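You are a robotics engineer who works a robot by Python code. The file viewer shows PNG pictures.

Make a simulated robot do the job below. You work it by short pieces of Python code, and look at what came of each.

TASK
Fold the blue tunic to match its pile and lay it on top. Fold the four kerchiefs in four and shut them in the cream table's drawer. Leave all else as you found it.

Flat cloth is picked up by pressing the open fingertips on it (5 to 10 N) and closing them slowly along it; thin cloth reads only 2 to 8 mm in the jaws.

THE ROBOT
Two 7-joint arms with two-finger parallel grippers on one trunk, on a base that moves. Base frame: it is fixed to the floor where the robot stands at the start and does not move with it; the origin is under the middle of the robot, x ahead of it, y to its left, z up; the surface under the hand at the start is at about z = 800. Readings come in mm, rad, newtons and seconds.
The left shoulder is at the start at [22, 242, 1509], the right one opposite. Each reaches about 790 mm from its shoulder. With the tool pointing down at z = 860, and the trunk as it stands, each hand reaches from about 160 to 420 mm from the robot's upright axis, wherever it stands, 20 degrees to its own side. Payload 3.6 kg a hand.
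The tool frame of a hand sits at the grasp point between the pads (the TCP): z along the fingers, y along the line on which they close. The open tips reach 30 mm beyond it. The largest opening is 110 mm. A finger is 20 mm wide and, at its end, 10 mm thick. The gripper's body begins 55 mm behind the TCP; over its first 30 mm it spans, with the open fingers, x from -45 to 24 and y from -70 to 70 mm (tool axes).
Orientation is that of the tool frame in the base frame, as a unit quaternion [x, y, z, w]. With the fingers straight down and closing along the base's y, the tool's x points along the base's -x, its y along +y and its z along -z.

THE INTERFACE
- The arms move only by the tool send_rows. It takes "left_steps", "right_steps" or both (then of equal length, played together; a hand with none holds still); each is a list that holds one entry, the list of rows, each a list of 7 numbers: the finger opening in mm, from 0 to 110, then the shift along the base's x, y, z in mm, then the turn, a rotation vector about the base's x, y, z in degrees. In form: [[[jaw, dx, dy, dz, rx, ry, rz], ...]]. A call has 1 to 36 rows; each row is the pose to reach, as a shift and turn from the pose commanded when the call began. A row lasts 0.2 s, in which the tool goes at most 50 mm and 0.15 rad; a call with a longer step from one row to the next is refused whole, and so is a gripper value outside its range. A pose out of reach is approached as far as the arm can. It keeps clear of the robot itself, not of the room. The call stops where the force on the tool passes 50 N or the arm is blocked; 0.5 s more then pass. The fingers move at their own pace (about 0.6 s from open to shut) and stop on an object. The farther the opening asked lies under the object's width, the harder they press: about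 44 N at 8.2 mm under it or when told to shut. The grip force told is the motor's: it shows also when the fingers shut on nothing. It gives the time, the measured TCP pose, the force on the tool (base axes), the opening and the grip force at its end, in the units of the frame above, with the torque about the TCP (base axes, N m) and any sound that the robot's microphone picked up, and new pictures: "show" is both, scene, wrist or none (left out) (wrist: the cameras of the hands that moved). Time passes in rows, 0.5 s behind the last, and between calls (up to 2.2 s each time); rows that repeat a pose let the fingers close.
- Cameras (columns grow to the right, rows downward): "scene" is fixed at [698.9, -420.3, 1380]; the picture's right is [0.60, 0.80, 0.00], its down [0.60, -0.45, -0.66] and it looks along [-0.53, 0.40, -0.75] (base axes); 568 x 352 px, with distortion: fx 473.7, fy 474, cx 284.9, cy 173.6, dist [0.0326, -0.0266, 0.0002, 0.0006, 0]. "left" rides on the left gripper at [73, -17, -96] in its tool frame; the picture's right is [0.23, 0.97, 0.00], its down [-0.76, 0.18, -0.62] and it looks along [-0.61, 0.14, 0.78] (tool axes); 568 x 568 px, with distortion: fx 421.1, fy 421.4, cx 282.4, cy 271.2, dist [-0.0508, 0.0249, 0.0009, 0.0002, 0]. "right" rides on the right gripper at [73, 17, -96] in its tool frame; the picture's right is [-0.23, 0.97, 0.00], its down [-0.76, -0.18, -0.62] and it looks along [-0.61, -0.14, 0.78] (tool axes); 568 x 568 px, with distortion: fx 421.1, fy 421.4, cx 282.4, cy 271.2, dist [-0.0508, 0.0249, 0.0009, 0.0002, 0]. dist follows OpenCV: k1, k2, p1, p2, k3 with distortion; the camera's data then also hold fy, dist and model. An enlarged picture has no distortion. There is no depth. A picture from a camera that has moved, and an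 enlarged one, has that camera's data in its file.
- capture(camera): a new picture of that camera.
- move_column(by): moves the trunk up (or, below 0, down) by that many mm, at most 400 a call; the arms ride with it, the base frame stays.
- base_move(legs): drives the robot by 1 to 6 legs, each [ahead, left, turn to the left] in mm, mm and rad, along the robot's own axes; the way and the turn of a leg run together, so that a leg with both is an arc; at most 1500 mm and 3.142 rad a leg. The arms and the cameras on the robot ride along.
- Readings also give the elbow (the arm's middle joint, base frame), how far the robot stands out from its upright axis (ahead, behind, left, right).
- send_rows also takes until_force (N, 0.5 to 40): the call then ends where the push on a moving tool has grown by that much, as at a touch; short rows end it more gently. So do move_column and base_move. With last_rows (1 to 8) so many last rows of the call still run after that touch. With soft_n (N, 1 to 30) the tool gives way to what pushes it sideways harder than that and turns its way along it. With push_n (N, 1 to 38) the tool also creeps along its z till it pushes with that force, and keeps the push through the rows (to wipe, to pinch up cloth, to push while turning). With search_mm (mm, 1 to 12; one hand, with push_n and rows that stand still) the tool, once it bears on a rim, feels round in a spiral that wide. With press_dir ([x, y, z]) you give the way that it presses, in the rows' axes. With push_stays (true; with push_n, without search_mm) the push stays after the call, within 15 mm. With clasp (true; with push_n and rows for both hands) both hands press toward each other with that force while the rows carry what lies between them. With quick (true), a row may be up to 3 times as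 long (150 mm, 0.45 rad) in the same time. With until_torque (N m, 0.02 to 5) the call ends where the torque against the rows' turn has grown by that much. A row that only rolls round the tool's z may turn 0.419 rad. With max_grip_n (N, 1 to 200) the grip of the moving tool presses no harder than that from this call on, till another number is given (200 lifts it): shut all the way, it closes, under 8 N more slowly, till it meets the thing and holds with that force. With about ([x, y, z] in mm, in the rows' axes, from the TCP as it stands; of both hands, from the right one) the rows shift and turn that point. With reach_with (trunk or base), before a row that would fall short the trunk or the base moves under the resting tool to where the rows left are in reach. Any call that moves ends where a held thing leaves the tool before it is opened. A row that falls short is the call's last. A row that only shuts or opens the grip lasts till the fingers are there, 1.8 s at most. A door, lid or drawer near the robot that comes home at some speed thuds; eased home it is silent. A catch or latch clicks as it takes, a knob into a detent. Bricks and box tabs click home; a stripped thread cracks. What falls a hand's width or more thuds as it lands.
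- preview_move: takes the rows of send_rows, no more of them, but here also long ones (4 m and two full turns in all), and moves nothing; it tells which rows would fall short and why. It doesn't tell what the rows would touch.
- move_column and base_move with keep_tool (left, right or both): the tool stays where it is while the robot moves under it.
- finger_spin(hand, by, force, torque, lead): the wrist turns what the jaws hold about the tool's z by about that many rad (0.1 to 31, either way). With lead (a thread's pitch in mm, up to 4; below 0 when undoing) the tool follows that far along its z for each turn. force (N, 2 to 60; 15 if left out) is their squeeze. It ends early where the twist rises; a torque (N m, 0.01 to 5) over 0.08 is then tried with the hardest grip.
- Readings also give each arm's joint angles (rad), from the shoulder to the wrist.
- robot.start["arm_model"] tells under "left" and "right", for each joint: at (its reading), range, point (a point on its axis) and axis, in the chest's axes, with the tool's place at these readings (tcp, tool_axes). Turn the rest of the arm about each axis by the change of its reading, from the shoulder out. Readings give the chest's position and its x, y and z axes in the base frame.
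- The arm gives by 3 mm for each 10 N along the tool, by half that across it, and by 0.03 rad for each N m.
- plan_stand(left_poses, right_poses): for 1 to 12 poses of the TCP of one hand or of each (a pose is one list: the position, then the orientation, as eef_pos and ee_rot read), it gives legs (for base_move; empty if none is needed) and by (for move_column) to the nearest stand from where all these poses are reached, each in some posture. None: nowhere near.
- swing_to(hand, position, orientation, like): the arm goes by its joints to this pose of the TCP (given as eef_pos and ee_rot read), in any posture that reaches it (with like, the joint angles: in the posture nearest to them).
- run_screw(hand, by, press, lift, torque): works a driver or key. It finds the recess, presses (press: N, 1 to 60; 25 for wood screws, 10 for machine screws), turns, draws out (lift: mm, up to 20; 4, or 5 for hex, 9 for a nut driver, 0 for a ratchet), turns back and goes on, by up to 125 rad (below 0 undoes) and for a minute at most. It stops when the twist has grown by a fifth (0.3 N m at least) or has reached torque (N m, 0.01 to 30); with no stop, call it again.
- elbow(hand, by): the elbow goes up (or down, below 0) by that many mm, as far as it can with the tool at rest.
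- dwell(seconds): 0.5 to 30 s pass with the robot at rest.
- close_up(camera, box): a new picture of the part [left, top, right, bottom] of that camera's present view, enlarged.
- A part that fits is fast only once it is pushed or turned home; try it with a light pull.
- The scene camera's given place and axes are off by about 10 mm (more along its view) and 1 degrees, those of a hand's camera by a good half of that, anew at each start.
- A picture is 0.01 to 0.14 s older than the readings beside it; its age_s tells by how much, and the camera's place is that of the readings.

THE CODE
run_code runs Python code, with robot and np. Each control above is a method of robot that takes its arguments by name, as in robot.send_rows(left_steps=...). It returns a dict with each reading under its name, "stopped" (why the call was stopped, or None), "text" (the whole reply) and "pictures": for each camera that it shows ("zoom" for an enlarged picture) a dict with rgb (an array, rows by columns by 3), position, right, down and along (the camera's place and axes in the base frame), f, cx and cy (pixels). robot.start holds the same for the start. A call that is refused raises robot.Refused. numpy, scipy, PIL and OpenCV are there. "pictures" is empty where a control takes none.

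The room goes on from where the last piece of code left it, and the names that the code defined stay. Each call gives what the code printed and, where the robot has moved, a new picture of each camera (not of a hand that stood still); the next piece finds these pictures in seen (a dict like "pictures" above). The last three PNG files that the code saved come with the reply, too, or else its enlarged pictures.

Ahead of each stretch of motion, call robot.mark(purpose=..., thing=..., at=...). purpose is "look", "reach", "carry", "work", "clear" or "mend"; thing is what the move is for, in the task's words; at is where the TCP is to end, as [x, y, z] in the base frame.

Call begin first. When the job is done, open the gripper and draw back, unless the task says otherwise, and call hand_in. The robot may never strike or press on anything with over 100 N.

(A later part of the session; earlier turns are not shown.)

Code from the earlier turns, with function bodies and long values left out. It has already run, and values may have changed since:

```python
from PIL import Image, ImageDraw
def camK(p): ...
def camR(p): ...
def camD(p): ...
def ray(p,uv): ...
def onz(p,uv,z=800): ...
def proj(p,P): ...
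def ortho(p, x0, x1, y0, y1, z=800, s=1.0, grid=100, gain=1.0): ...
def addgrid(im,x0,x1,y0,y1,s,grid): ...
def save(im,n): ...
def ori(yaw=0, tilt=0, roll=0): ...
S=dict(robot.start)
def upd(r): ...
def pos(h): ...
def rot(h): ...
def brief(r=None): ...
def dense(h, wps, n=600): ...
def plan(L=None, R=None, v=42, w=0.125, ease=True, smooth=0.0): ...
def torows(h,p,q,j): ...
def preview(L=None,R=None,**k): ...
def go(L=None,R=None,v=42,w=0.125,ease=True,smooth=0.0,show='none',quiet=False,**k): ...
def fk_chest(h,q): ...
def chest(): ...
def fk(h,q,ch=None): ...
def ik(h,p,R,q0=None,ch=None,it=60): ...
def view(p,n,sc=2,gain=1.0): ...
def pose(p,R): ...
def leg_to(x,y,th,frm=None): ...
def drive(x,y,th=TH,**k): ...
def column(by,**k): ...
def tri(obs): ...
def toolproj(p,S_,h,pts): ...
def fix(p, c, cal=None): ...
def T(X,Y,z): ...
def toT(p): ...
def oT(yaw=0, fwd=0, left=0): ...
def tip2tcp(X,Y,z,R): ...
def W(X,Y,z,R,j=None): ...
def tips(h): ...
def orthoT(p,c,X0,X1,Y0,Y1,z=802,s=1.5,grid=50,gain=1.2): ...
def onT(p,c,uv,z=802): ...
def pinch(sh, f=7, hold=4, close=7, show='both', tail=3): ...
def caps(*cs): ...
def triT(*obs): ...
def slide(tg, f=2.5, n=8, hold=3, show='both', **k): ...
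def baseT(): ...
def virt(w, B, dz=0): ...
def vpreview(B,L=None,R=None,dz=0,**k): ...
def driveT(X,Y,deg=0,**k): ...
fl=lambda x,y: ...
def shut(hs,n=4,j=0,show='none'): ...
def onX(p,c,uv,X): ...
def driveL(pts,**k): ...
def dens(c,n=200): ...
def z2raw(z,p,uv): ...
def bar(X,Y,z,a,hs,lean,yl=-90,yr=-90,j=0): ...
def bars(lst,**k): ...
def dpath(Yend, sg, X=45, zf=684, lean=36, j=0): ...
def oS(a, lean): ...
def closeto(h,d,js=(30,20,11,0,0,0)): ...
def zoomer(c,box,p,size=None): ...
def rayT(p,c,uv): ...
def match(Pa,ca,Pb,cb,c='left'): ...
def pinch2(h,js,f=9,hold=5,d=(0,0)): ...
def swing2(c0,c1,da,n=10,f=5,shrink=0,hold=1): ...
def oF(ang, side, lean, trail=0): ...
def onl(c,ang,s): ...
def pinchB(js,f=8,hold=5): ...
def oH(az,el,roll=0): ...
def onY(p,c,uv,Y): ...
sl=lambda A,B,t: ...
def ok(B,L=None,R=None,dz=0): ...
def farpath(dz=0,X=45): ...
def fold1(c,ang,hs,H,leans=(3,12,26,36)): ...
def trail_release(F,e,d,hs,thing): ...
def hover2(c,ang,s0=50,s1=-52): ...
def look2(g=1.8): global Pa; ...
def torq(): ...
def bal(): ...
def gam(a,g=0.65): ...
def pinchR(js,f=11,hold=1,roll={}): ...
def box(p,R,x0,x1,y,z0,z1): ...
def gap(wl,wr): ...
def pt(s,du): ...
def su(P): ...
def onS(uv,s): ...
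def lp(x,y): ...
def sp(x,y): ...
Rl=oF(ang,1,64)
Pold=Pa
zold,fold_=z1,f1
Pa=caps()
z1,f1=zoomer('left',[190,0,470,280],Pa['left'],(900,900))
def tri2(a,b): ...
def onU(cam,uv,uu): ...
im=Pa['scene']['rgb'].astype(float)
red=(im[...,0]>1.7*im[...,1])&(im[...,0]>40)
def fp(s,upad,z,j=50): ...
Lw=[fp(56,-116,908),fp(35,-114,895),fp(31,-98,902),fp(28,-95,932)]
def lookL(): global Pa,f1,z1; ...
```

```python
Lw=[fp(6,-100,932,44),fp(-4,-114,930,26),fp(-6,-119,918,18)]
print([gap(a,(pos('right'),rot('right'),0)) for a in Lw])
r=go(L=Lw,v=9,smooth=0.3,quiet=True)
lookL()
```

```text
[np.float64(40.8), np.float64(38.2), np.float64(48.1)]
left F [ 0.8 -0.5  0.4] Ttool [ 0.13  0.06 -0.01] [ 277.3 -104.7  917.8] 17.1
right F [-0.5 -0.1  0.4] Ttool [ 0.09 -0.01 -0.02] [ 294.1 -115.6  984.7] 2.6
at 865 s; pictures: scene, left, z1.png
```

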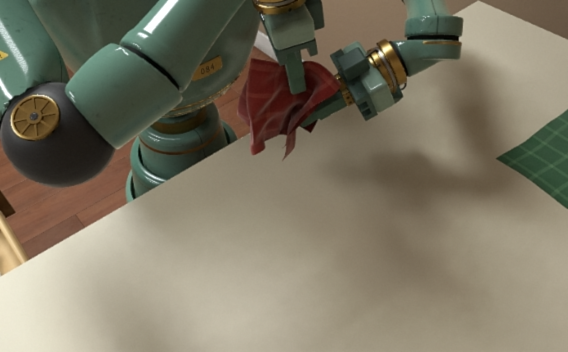

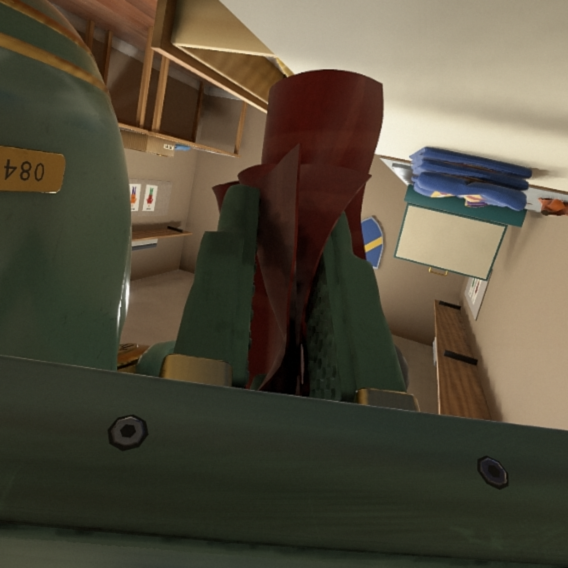

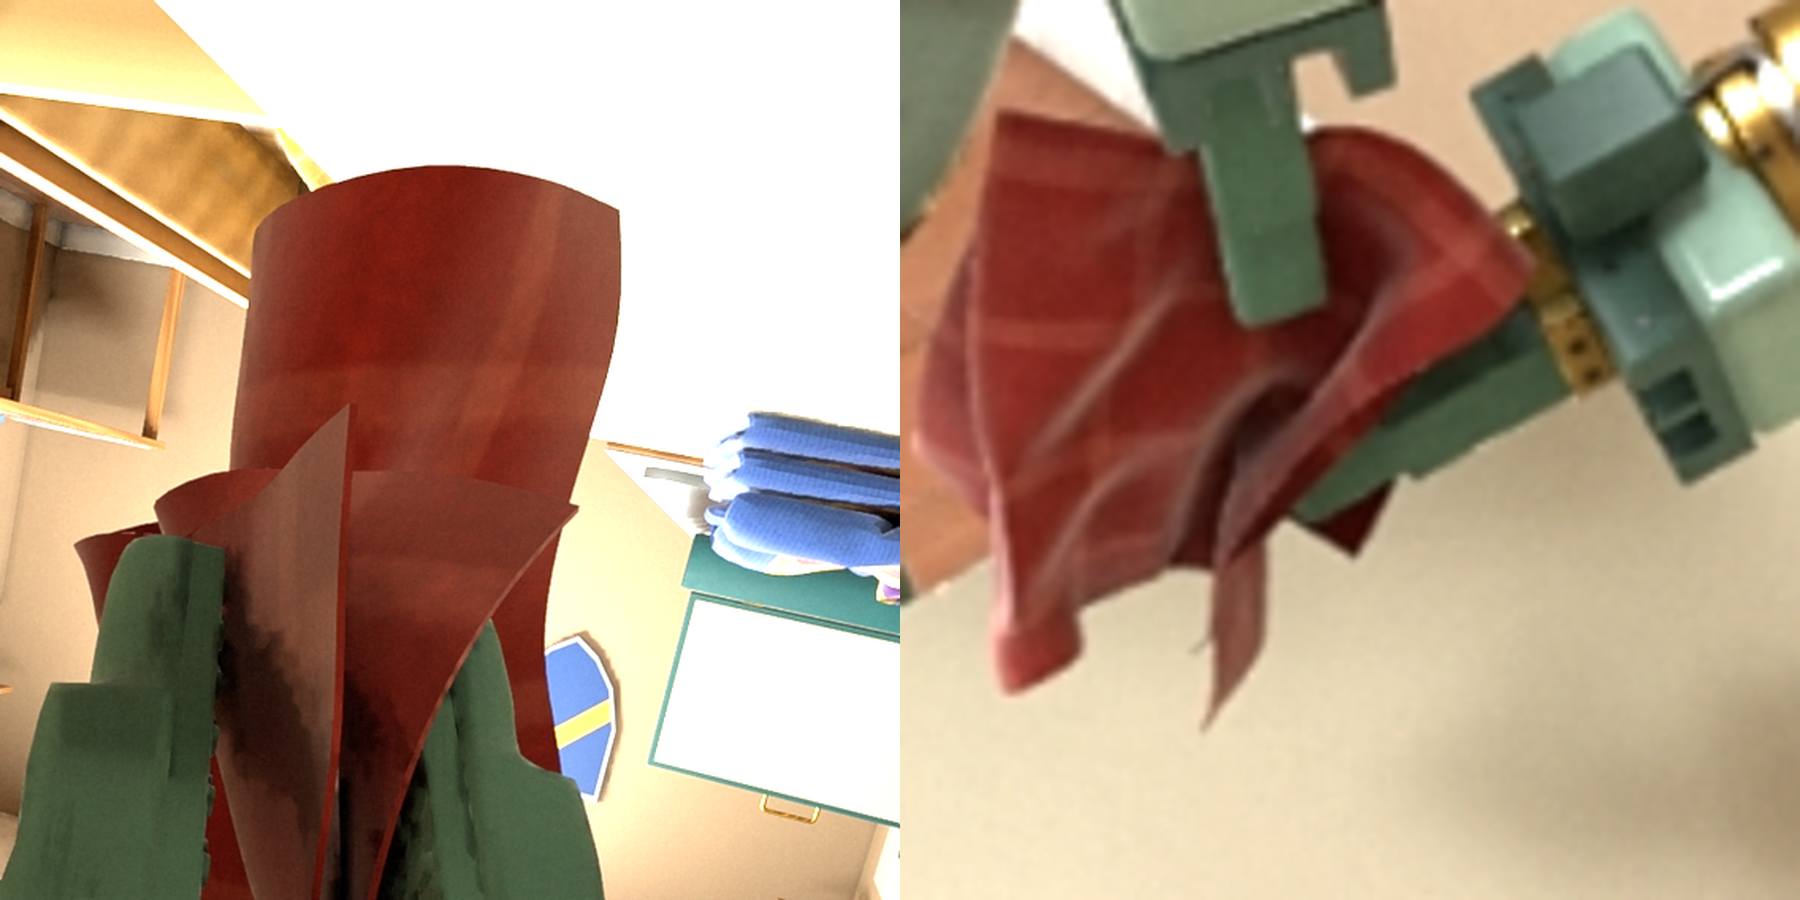

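```python
Lw=[fp(12,-120,906,13),fp(34,-122,894,11),fp(62,-122,886,12),fp(100,-105,905,50),fp(115,-95,925,60)]
r=go(L=Lw,v=12,smooth=0.3,quiet=True)
lookL()
```

```text
left F [ 0.8 -0.6 -0.1] Ttool [ 0.14  0.01 -0.02] [333.4   2.6 925.5] 60.9
right F [-0.6  0.   0.3] Ttool [ 0.13 -0.01 -0.01] [ 294.2 -115.6  984.7] 2.6
at 869 s; pictures: scene, left, z1.png
```

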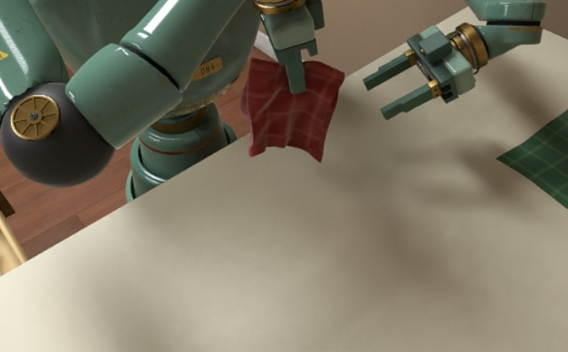

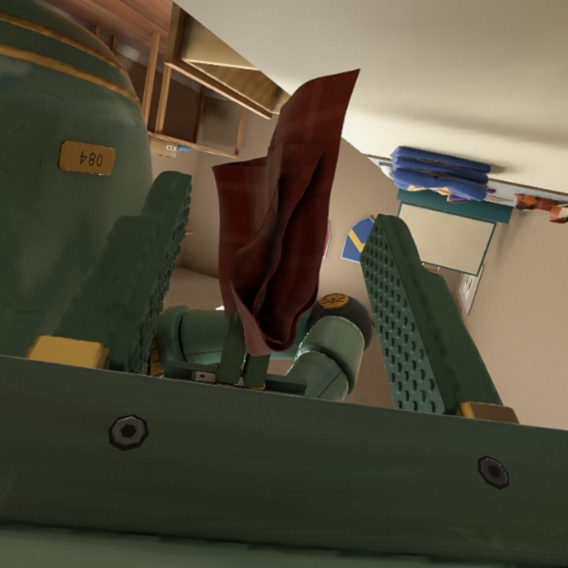

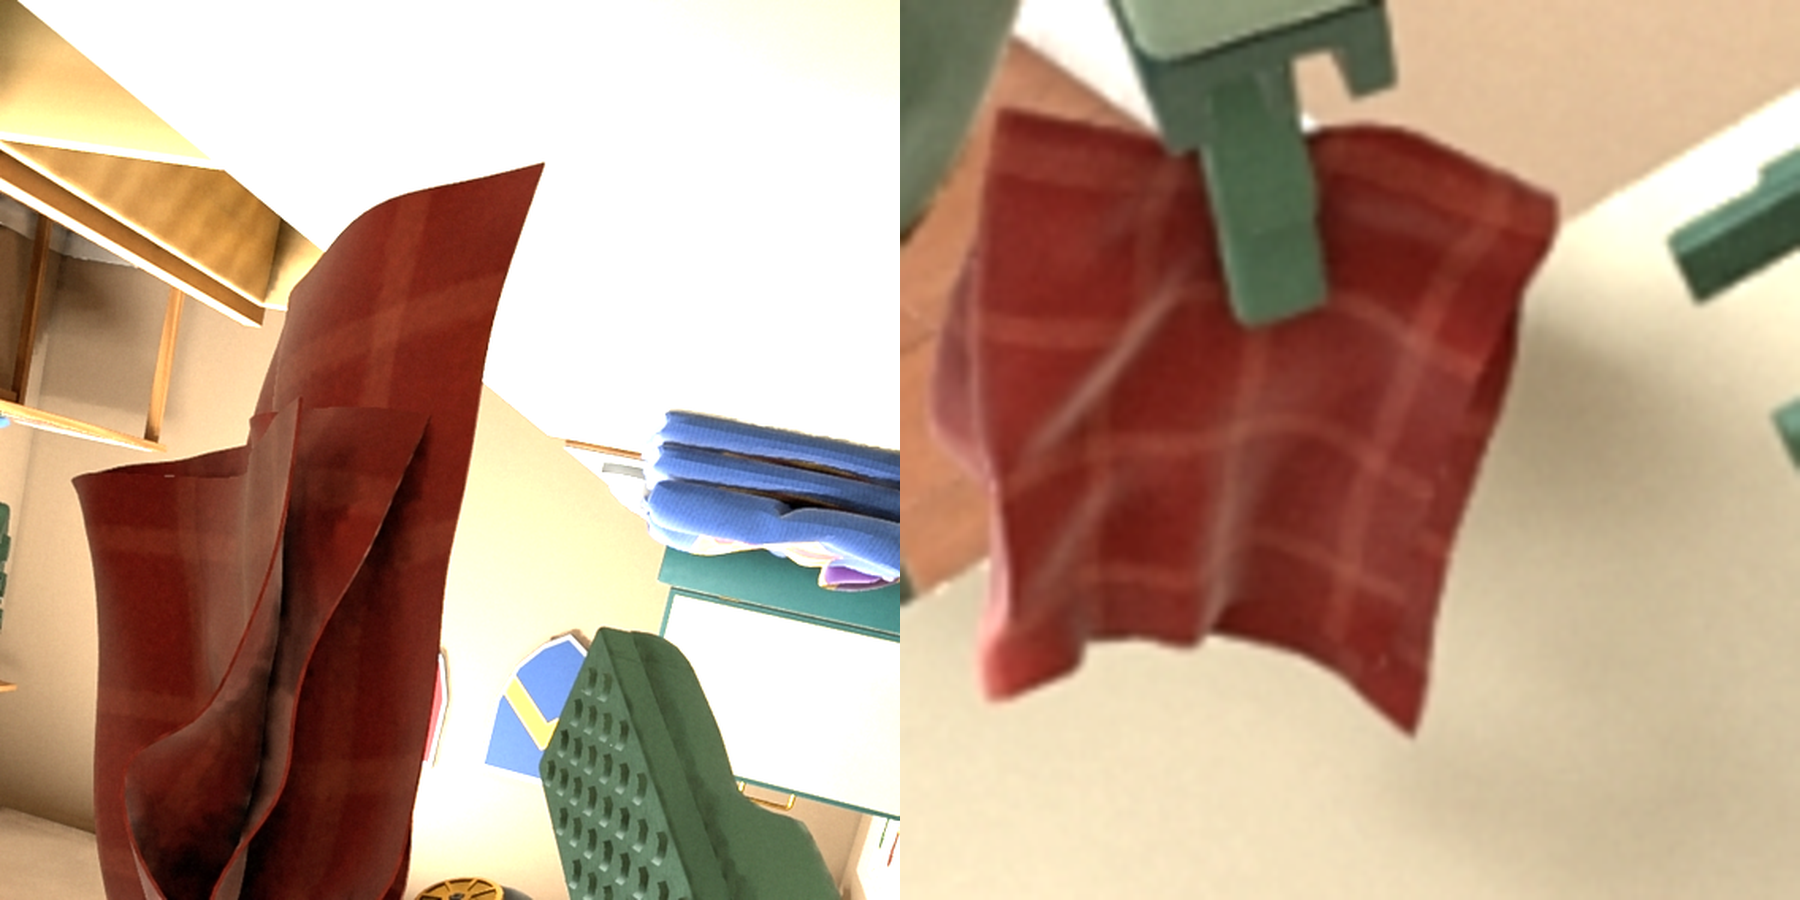

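```python
zs,fs=zoomer('scene',[240,50,360,170],Pa['scene'],None)
print(zs['rgb'].shape)
h_,w_=zs['rgb'].shape[:2]
Image.fromarray(np.clip(zs['rgb']*2.0,0,255).astype(np.uint8)).resize((2*w_,2*h_),Image.LANCZOS).save('zs.png')
X,e=triT((Pa['scene'],'scene',(320.6,162.5)),(Pa['left'],'left',np.ravel(f1(543,163))));print('far inner',su(X),e)
for nm,uv in[('near outer',(300,398)),('near inner',(432,417)),('near folded',(73,480))]:
    print(nm,[onS(np.ravel(f1(*uv)),s).tolist() for s in(-70,28,38)])
```

```text
(351, 568, 3)
far inner [ 26.9 -89.1 846.7] [0.3, 1.1]
near outer [[-70.0, -112.5, 882.9], [28.0, -121.5, 892.1], [38.0, -122.4, 893.0]]
near inner [[-70.0, -80.1, 880.4], [28.0, -98.8, 890.4], [38.0, -100.7, 891.4]]
near folded [[-70.0, -161.7, 912.7], [28.0, -156.0, 913.0], [38.0, -155.4, 913.0]]
at 869 s; pictures: zs.png
```

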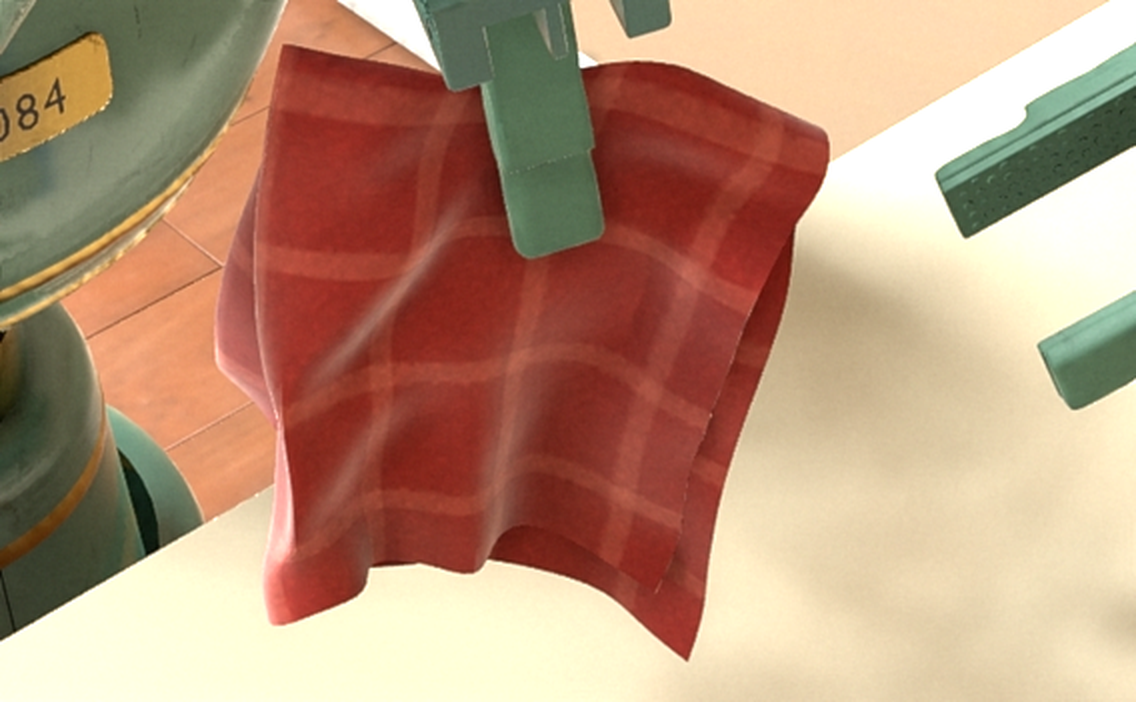

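```python
print((oF(0,-1,0,38)*oT(0,0,-38).inv()).magnitude())
X=56
A_=[W(290,-300,975,oF(38,-1,12,0),0),W(200,-580,955,oF(14,-1,12,6),0),W(85,-830,922,oF(7,-1,12,26),0),W(X+1,-975,893,oF(7,-1,12,37),0),W(X+1,-995,828,oF(7,-1,12,38),0)]
Rf=oF(7,-1,12,38)
B_=[W(X,-930,802,Rf,0),W(X,-885,772,Rf,0),W(X,-845,738,Rf,0),W(X,-798,709,Rf,0)]
Lr=[W(335,40,940,oF(64,1,50),50),W(335,80,955,oF(66,1,35),40),W(335,110,965,oF(70,1,22),36),W(335,120,970,oF(72,1,15),36),W(335,122,970,oF(72,1,14),36)]
p=preview(L=Lr,R=A_);print(p['text'][:500])
p=preview(R=A_+B_);print(p['text'][:500])
w=B_[-1];print('camera',toT(w[0]+w[1].apply([73,17,-96])))
```

```text
3.016586364139825e-16
24 rows: right hand would fall short: row 6, 7, 8, 9, 10, 11, 12, 13, 14, 15, 16, 17, 18, 19, 20, 21, 22, 23, 24 (row 6: joint 4 at its end (1 is at the shoulder); short by 42.0 mm and 0.07 rad; another posture of the arm reaches the last pose; with reach_with the robot looks for a place from which the rows are in reach)
right hand would fall short: row 6, 7, 8, 9, 10, 11, 12, 13, 14, 15, 16, 17, 18, 19, 20, 21, 22, 23, 24 (row 6: joint 4 at its end (1 is at the shoulder); short by 42.0 mm and 0.07 rad; another posture of the arm reaches the last pose; with reach_with the robot looks for a place from which the rows are in reach)
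30 rows: right hand would fall short: row 6, 7, 8, 9, 10, 11, 12, 13, 14, 15, 16, 17, 18, 19, 20, 21, 22, 23, 24, 25, 26, 27, 28, 29, 30 (row 6: joint 4 at its end (1 is at the shoulder); short by 39.0 mm and 0.052 rad; another posture of the arm reaches the last pose; with reach_with the robot looks for a place from which the rows are in reach)
right hand would fall short: row 6, 7, 8, 9, 10, 11, 12, 13, 14, 15, 16, 17, 18, 19, 20, 21, 22, 23, 24, 25, 26, 27, 28, 29, 30 (row 6: joint 4 at its end (1 is at the shoulder); short by 39.0 mm and 0.052 rad; another posture of the arm reaches the last pose; with reach_with the robot looks for a place from which the rows are in reach)
camera [ -50.6 -730.6  783.7]
at 869 s; pictures: scene
```

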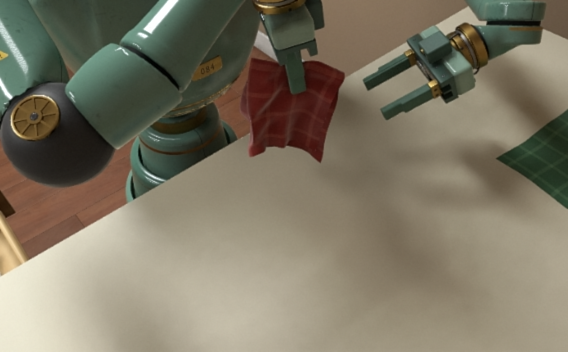

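```python
print(S['chest_position'] if 'chest_position' in S else [k for k in S if 'chest' in k])
for P0,P1,l0,l1 in[((345,-300,960),(250,-580,948),6,6),((360,-300,955),(280,-570,945),4,2),((345,-300,955),(230,-600,945),0,0)]:
    A_=[W(*P0,oF(36,-1,l0,-2),0),W(*P1,oF(12,-1,l1,6),0),W(95,-840,920,oF(7,-1,8,26),0),W(X+1,-975,893,oF(7,-1,12,37),0),W(X+1,-995,828,oF(7,-1,12,38),0)]
    p=preview(R=A_+B_);print(P0,p['text'][:330])
```

```text
['chest position', 'chest axes']
31 rows: every row is in reach
(345, -300, 960) every row is in reach
31 rows: every row is in reach
(360, -300, 955) every row is in reach
31 rows: every row is in reach
(345, -300, 955) every row is in reach
at 869 s; pictures: scene
```

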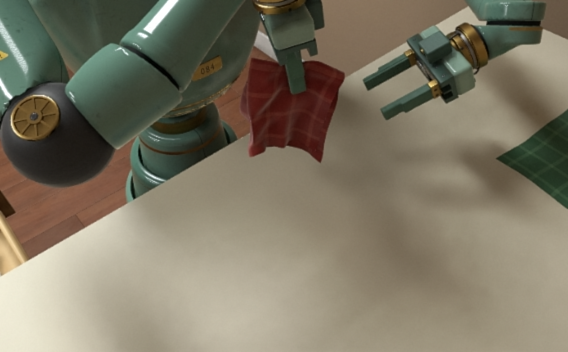

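```python
A_=[W(355,-300,968,oF(36,-1,6,-2),0),W(250,-590,964,oF(12,-1,6,6),0),W(90,-830,935,oF(7,-1,8,26),0),W(X+1,-975,895,oF(7,-1,12,37),0),W(X+1,-995,828,oF(7,-1,12,38),0)]
p=preview(L=Lr,R=A_);print(p['text'][:330])
if 'every row' in p['text']:
    robot.mark(purpose='carry',thing='red kerchief',at=[float(x) for x in B_[-1][0]])
    r=go(L=Lr,R=A_,v=36,smooth=0.8)
    Pa=caps();torq()
    Image.fromarray(np.clip(Pa['right']['rgb']*1.5,0,255).astype(np.uint8)).resize((900,900),Image.LANCZOS).save('z1.png')
```

```text
25 rows: every row is in reach
every row is in reach
t 875.3 stopped: None
  left [329.1, 148.5, 998.8] zxy [-104.6   -0.2  -14.2] open 34.8 F [0.6, -0.4, 0.1] q [1.021, 1.166, -0.88, 2.143, 2.251, -1.981, -0.332]
  right [106.8, -973.6, 851.2] zxy [ 10.8 -37.8 -11.7] open 2.6 F [-0.1, -0.7, 0.0] q [1.508, 1.946, -2.407, 1.206, 0.991, -0.042, -0.072]
  base [-36.5, -146.9, 0.052] chest [10.9, -145.6, 1214.1] col [-327.0, 436.0]
  | left joints allow a turn about the tool's z of: [3.142, -3.491]
  | right joints allow a turn about the tool's z of: [4.189, -5.585]
left F [ 0.6 -0.4  0.1] Ttool [0.1  0.05 0.01] [334.9 121.8 969.7] 34.8
right F [-0.1 -0.7  0. ] Ttool [-0.1  -0.04  0.  ] [  57.2 -995.3  828. ] 2.6
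at 875 s; pictures: scene, right, left, z1.png
```

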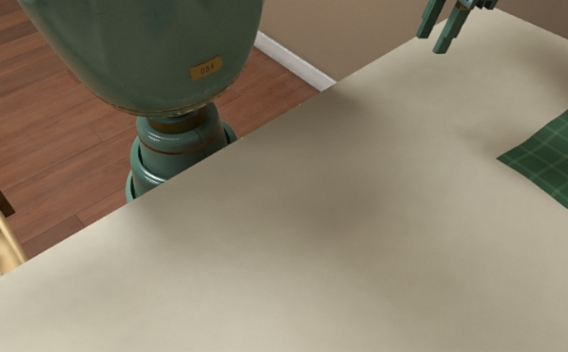

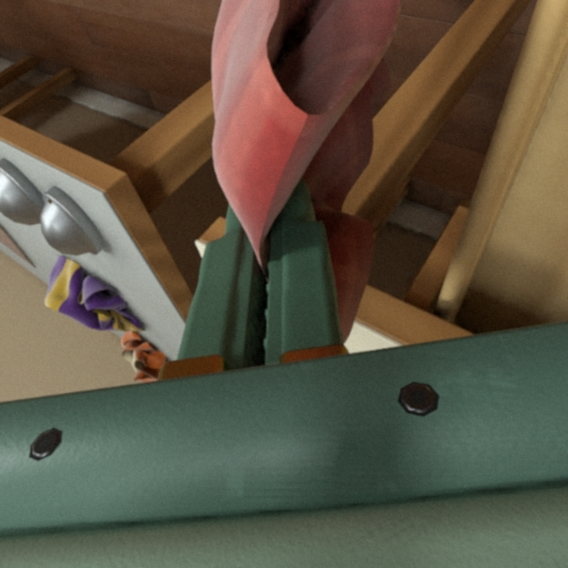

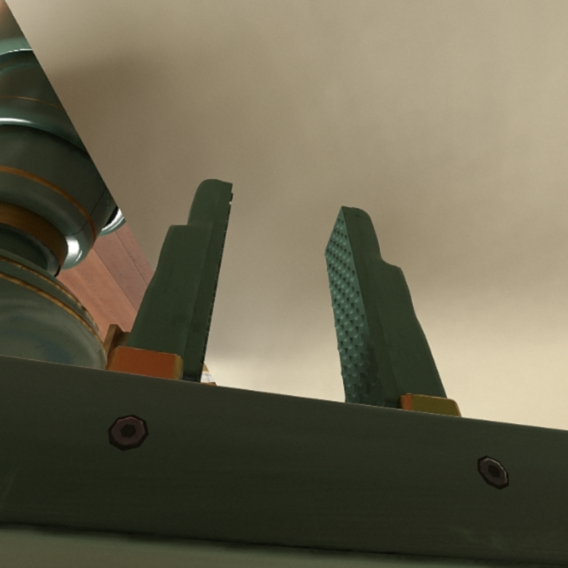

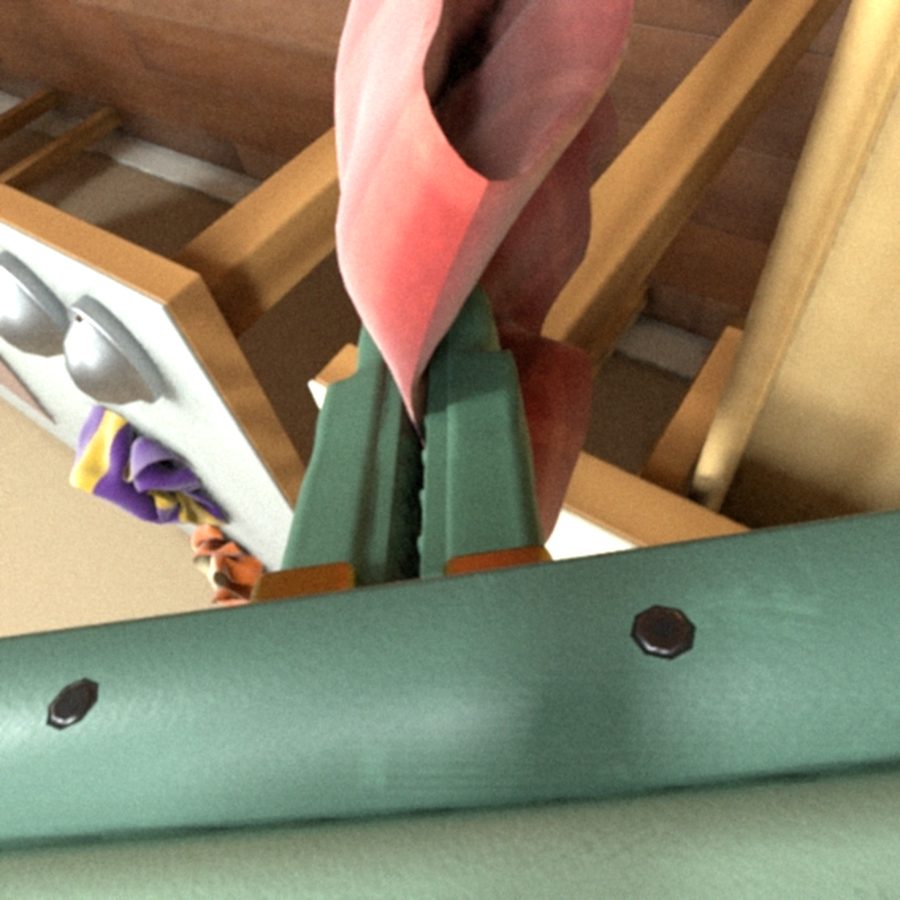

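```python
r=go(R=B_,v=22,smooth=0.6,quiet=True)
Pa=caps();torq()
Image.fromarray(np.clip(Pa['right']['rgb']*1.5,0,255).astype(np.uint8)).resize((900,900),Image.LANCZOS).save('z1.png')
```

```text
left F [ 0.6 -0.3  0.1] Ttool [0.11 0.02 0.  ] [334.7 121.8 970.1] 34.8
right F [ 0.3 -1.4  0.1] Ttool [-0.16 -0.02  0.02] [  55.5 -796.7  709.3] 2.6
at 881 s; pictures: scene, right, z1.png
```

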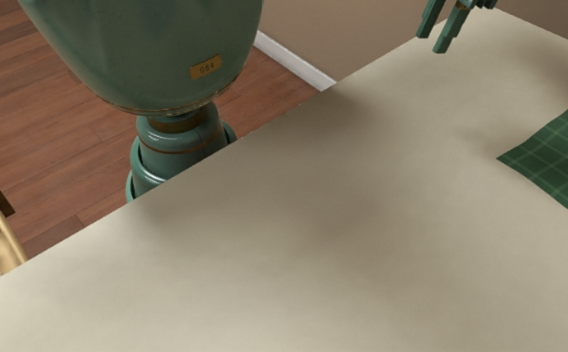

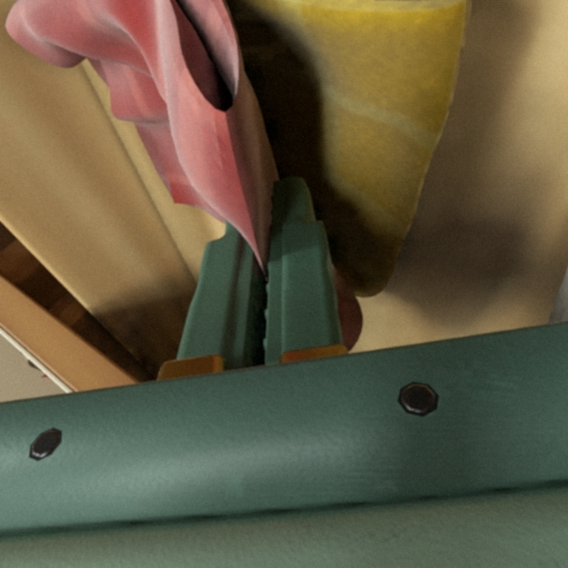

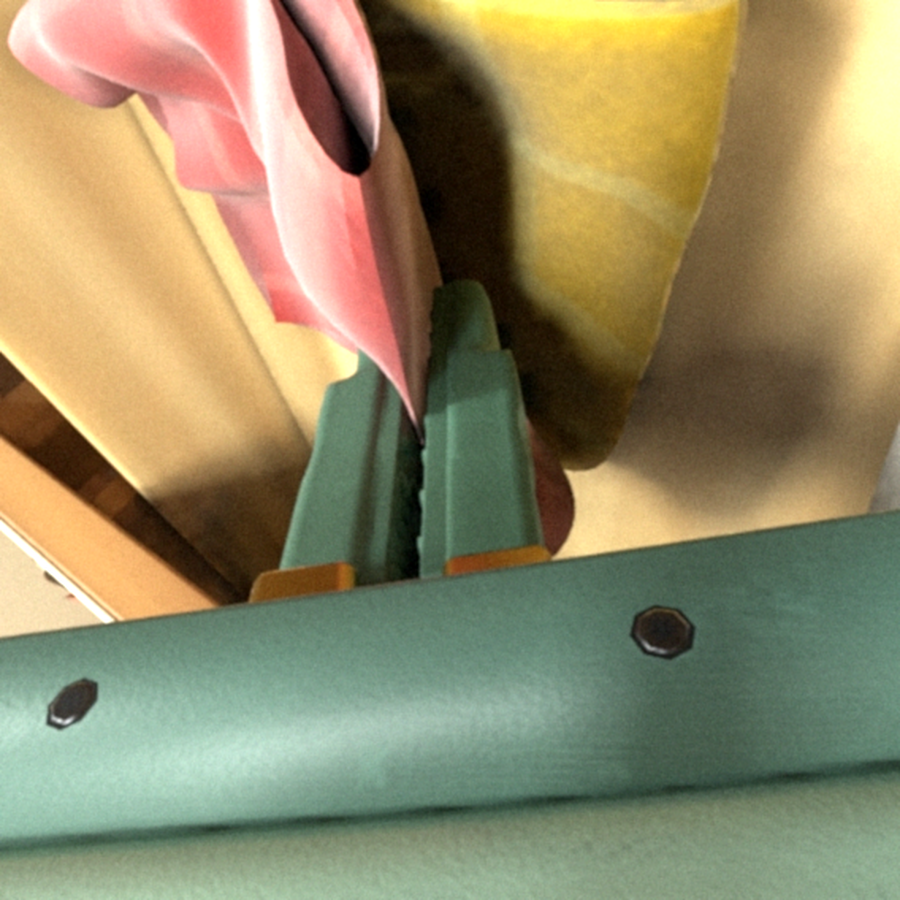

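```python
robot.mark(purpose='clear',thing='red kerchief',at=[float(x) for x in T(20,-790,860)])
shut(['right'],n=2,j=17)
Rw=[W(X-3,-768,712,Rf,17),W(X-7,-731,718,Rf,20),W(46,-730,770,oF(5,-1,8,34),40),W(20,-790,835,oT(0,-6,-14),70)]
p=preview(R=Rw);print(p['text'][:200])
r=go(R=Rw[:2],v=12,ease=False,quiet=True)
r=go(R=Rw[2:],v=30,smooth=0.6,quiet=True)
Pa=caps()
a=orthoT(Pa['right'],'right',-80,170,-950,-670,z=695,s=3.2,grid=20,gain=1.2)
Image.fromarray(a).save('o.png')
Image.fromarray(np.clip(Pa['right']['rgb']*1.3,0,255).astype(np.uint8)).resize((900,900),Image.LANCZOS).save('z1.png')
```

```text
open [17.4] grip [0.1] None
8 rows: every row is in reach
every row is in reach
at 885 s; pictures: scene, right, o.png, z1.png
```

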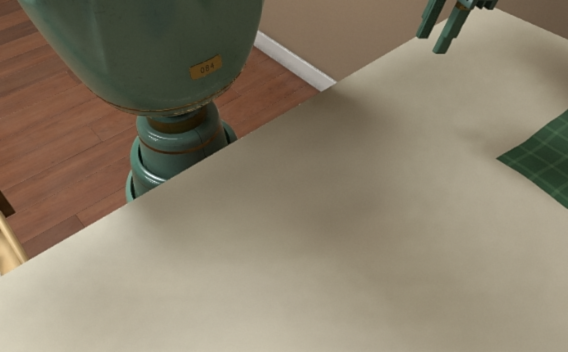

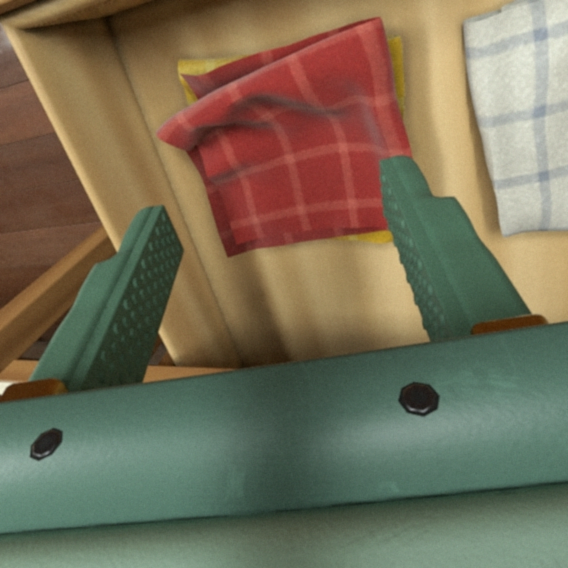

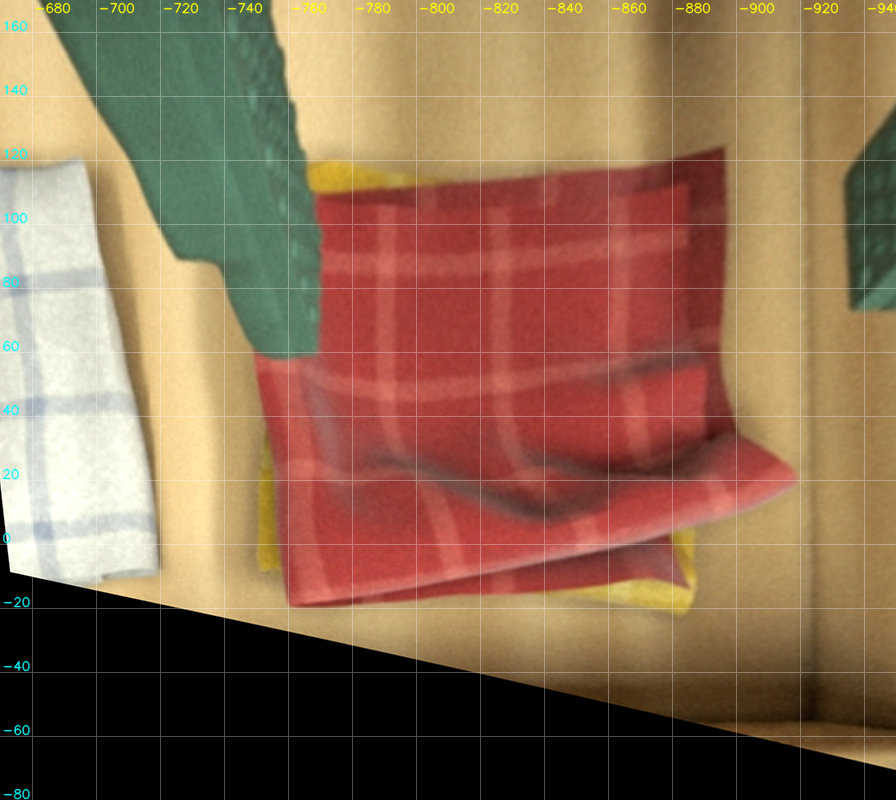

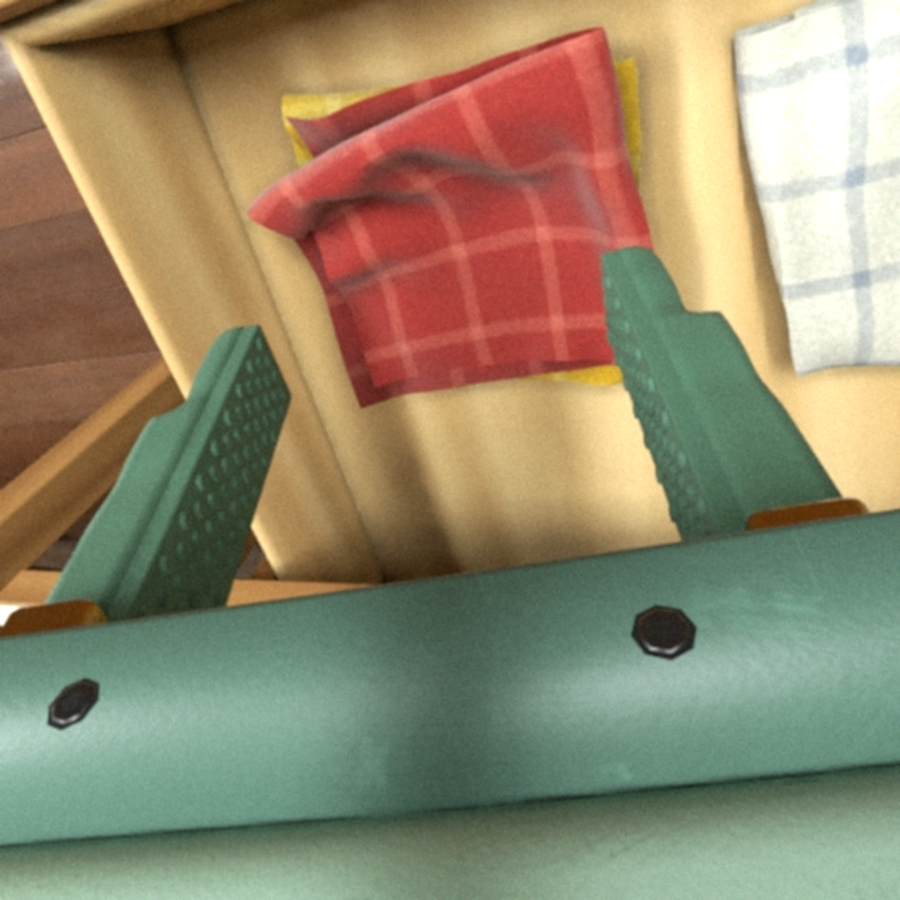

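```python
P1=Pa
for rl in(0,-8,-15,-22):
    Rs=oT(0,0,rl)
    Rw=[W(50,-850,770,Rs,30),W(50,-858,705,Rs,30),W(-10,-858,703,Rs,30)]
    p=preview(R=Rw);print(rl,p['text'][:260])
```

```text
7 rows: every row is in reach
0 every row is in reach
7 rows: every row is in reach
-8 every row is in reach
7 rows: every row is in reach
-15 every row is in reach
7 rows: every row is in reach
-22 every row is in reach
at 885 s; pictures: scene
```

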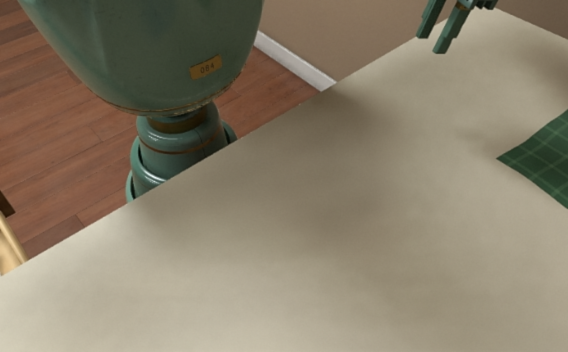

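```python
robot.mark(purpose='work',thing='red kerchief',at=[float(x) for x in T(0,-860,730)])
Rs=oT(0,0,0)
r=go(R=[W(48,-855,765,Rs,36)],v=28,quiet=True)
Pa=caps()
Image.fromarray(np.clip(Pa['right']['rgb']*1.3,0,255).astype(np.uint8)).resize((1136,1136),Image.LANCZOS).save('z1.png')
```

```text
at 887 s; pictures: scene, right, z1.png
```

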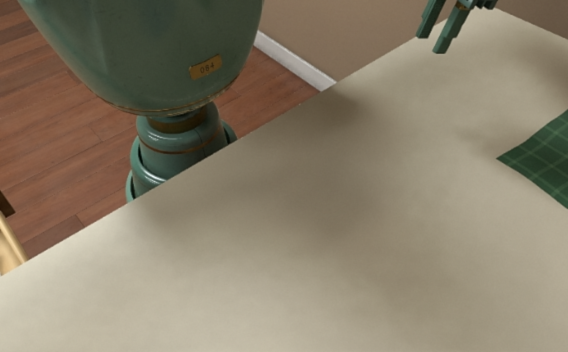

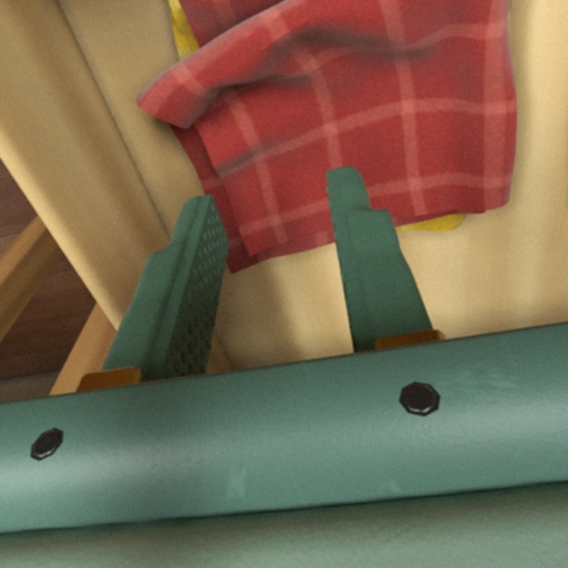

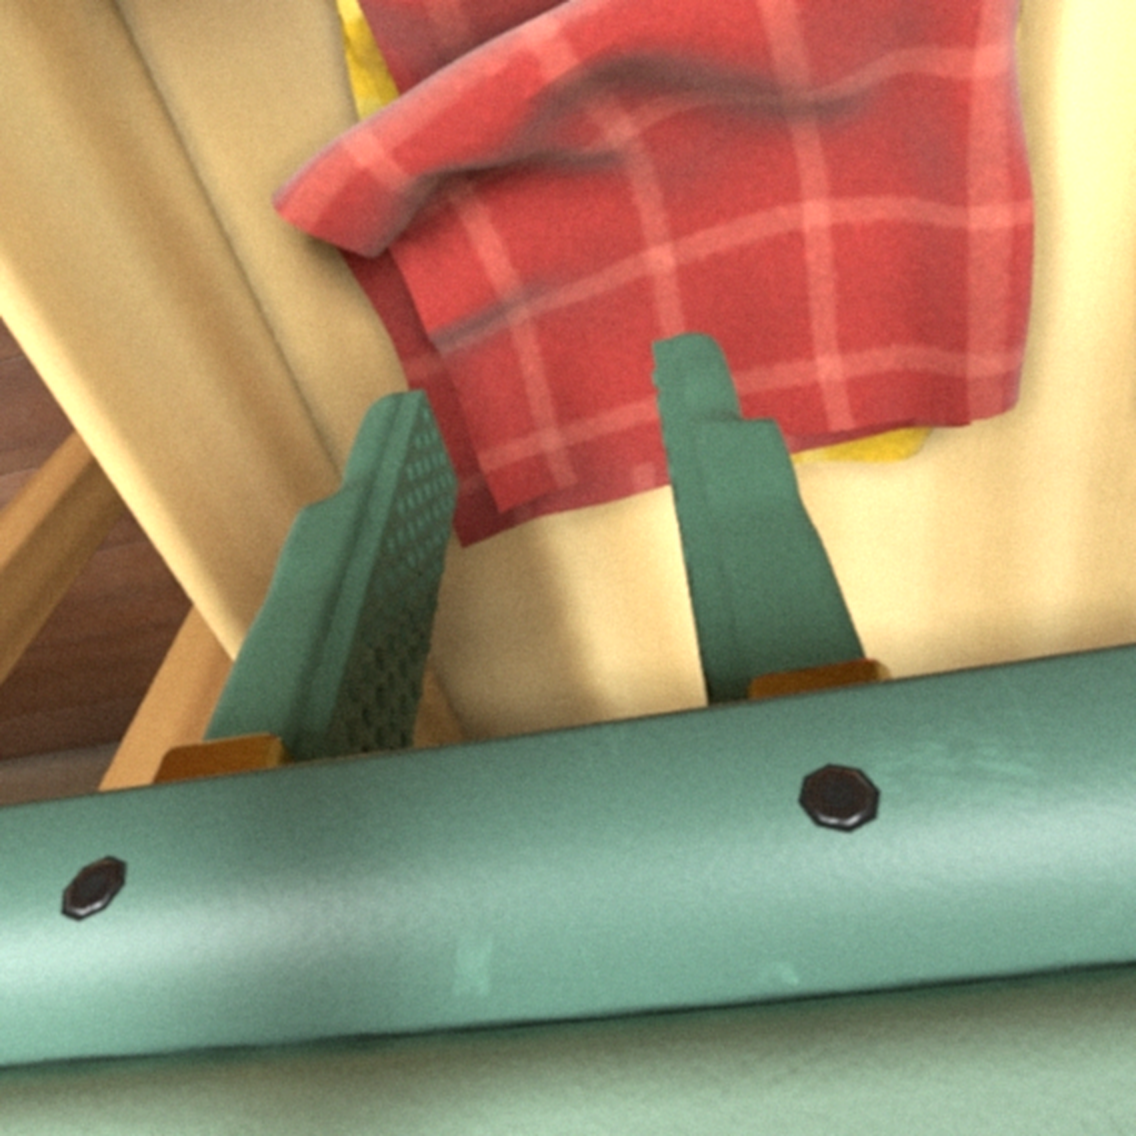

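```python
k=568/900
for nm,a,b in[('ridge tip',(249,213),(274,205)),('ridge inner',(297,238),(375,256)),('far inner corner',(361,406),(462,546)),('far outer corner',(374,386),(499,512)),('cross mid',(470,252),(662,258)),('cross 2',(543,236),(815,215)),('ridge line1',(292,187),(360,148)),('ridge line2',(372,147),(540,36)),('cross near ridge',(435,190),(622,130)),('cross 3',(380,272),(515,310))]:
    X_,e=triT((P1['right'],'right',(a[0]*k,a[1]*k)),(Pa['right'],'right',(b[0]/2,b[1]/2)));print(nm,X_,e)
```

```text
ridge tip [  16.6 -907.5  710.8] [0.5, 0.9]
ridge inner [  31.8 -892.   706.8] [0.5, 0.8]
far inner corner [ 133.7 -905.7  678.3] [0.2, 0.2]
far outer corner [ 115.3 -887.8  690.1] [0.3, 0.3]
cross mid [  60.  -830.   669.4] [0.2, 0.3]
cross 2 [  52.7 -793.1  682.9] [0.5, 0.8]
ridge line1 [  11.3 -888.3  703.3] [0.2, 0.4]
ridge line2 [   0.6 -847.1  708.3] [2.4, 4.1]
cross near ridge [  25.3 -834.9  683.7] [2.4, 3.7]
cross 3 [  58.2 -868.4  686.9] [0.4, 0.6]
at 887 s; pictures: none, as the robot has not moved
```

```python
Rw=[W(52,-858,698,Rs,34),W(30,-858,695,Rs,34),W(-2,-858,694,Rs,34)]
r=go(R=Rw[:1],v=22,quiet=True)
r=go(R=Rw[1:],v=10,quiet=True);torq()
robot.mark(purpose='clear',thing='red kerchief',at=[float(x) for x in T(20,-810,860)])
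r=go(R=[W(0,-856,730,Rs,34),W(15,-815,825,oT(0,-6,-10),70)],v=30,smooth=0.5,quiet=True)
Pa=caps()
a=orthoT(Pa['right'],'right',-80,170,-950,-670,z=690,s=3.2,grid=20,gain=1.2)
Image.fromarray(a).save('o.png')
Image.fromarray(np.clip(Pa['right']['rgb']*1.3,0,255).astype(np.uint8)).resize((900,900),Image.LANCZOS).save('z1.png')
```

```text
left F [ 0.5 -0.2  0.1] Ttool [ 0.09  0.03 -0.  ] [334.6 121.7 969.7] 34.8
right F [ 0.3 -0.3  0.8] Ttool [-0.03  0.01 -0.01] [  -2.6 -857.9  693.7] 33.1
at 893 s; pictures: scene, right, o.png, z1.png
```

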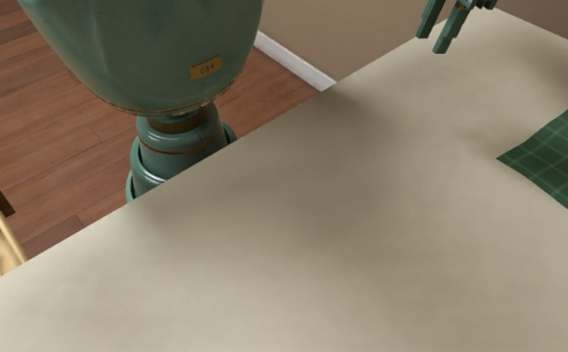

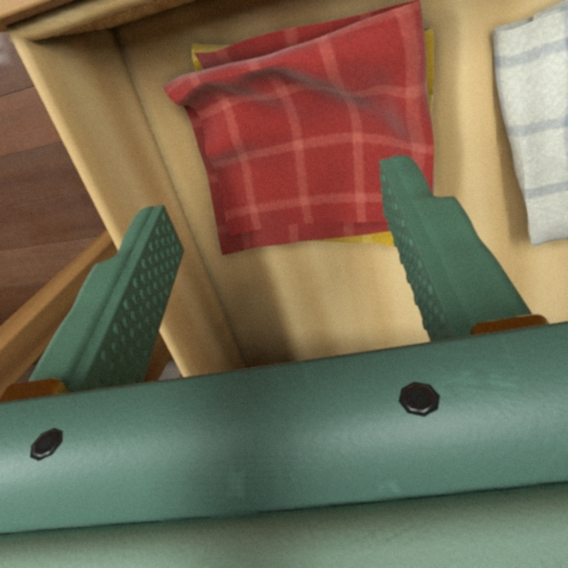

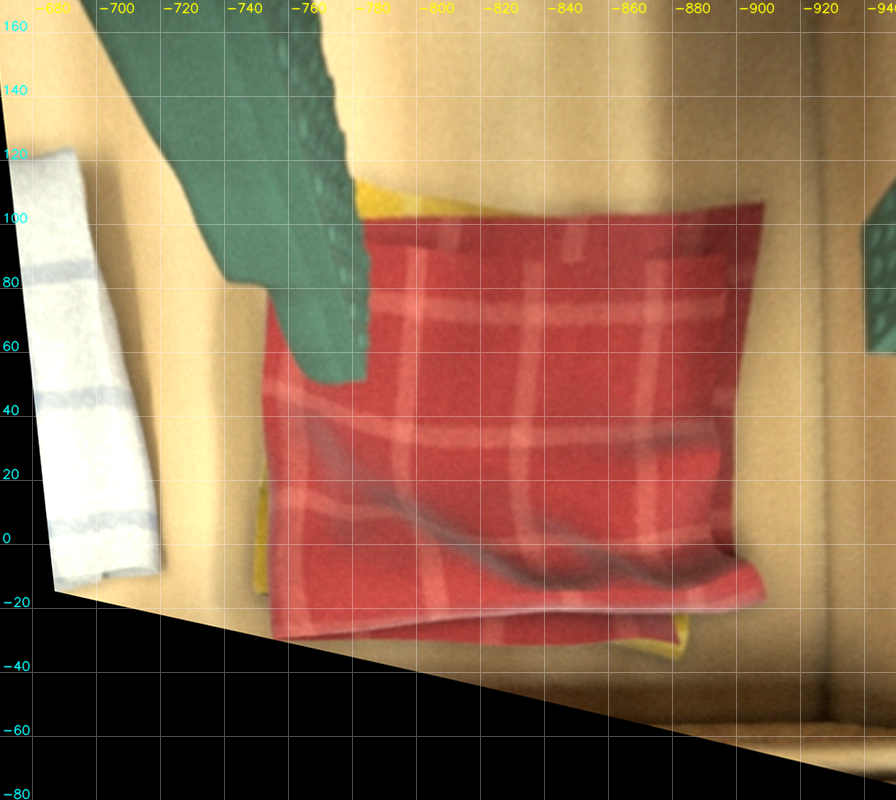

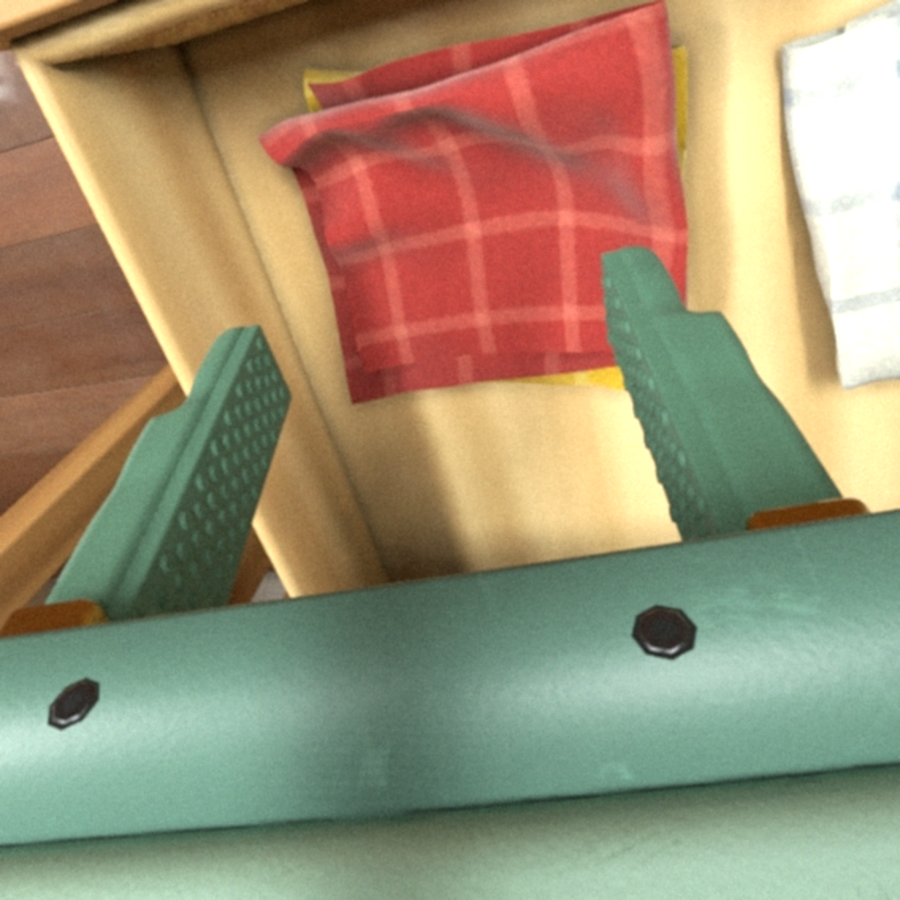

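```python
Rw=[W(110,-760,915,oT(5,0,-5),70),W(290,-560,965,oT(25,0,0),70)]
p=preview(R=Rw);print(p['text'][:200])
w=W(400,-130,940,oT(70,10,0),70)
q=ik('right',w[0],w[1],[1.3,0.4,-1.3,1.9,1.8,-2.0,0.3]);print(q)
```

```text
11 rows: every row is in reach
every row is in reach
(array([ 1.43,  0.18, -1.46,  1.74,  1.84, -2.05,  0.98]), np.float64(0.0053413364318955865), np.float64(2.7654763329624613e-05))
at 893 s; pictures: scene
```

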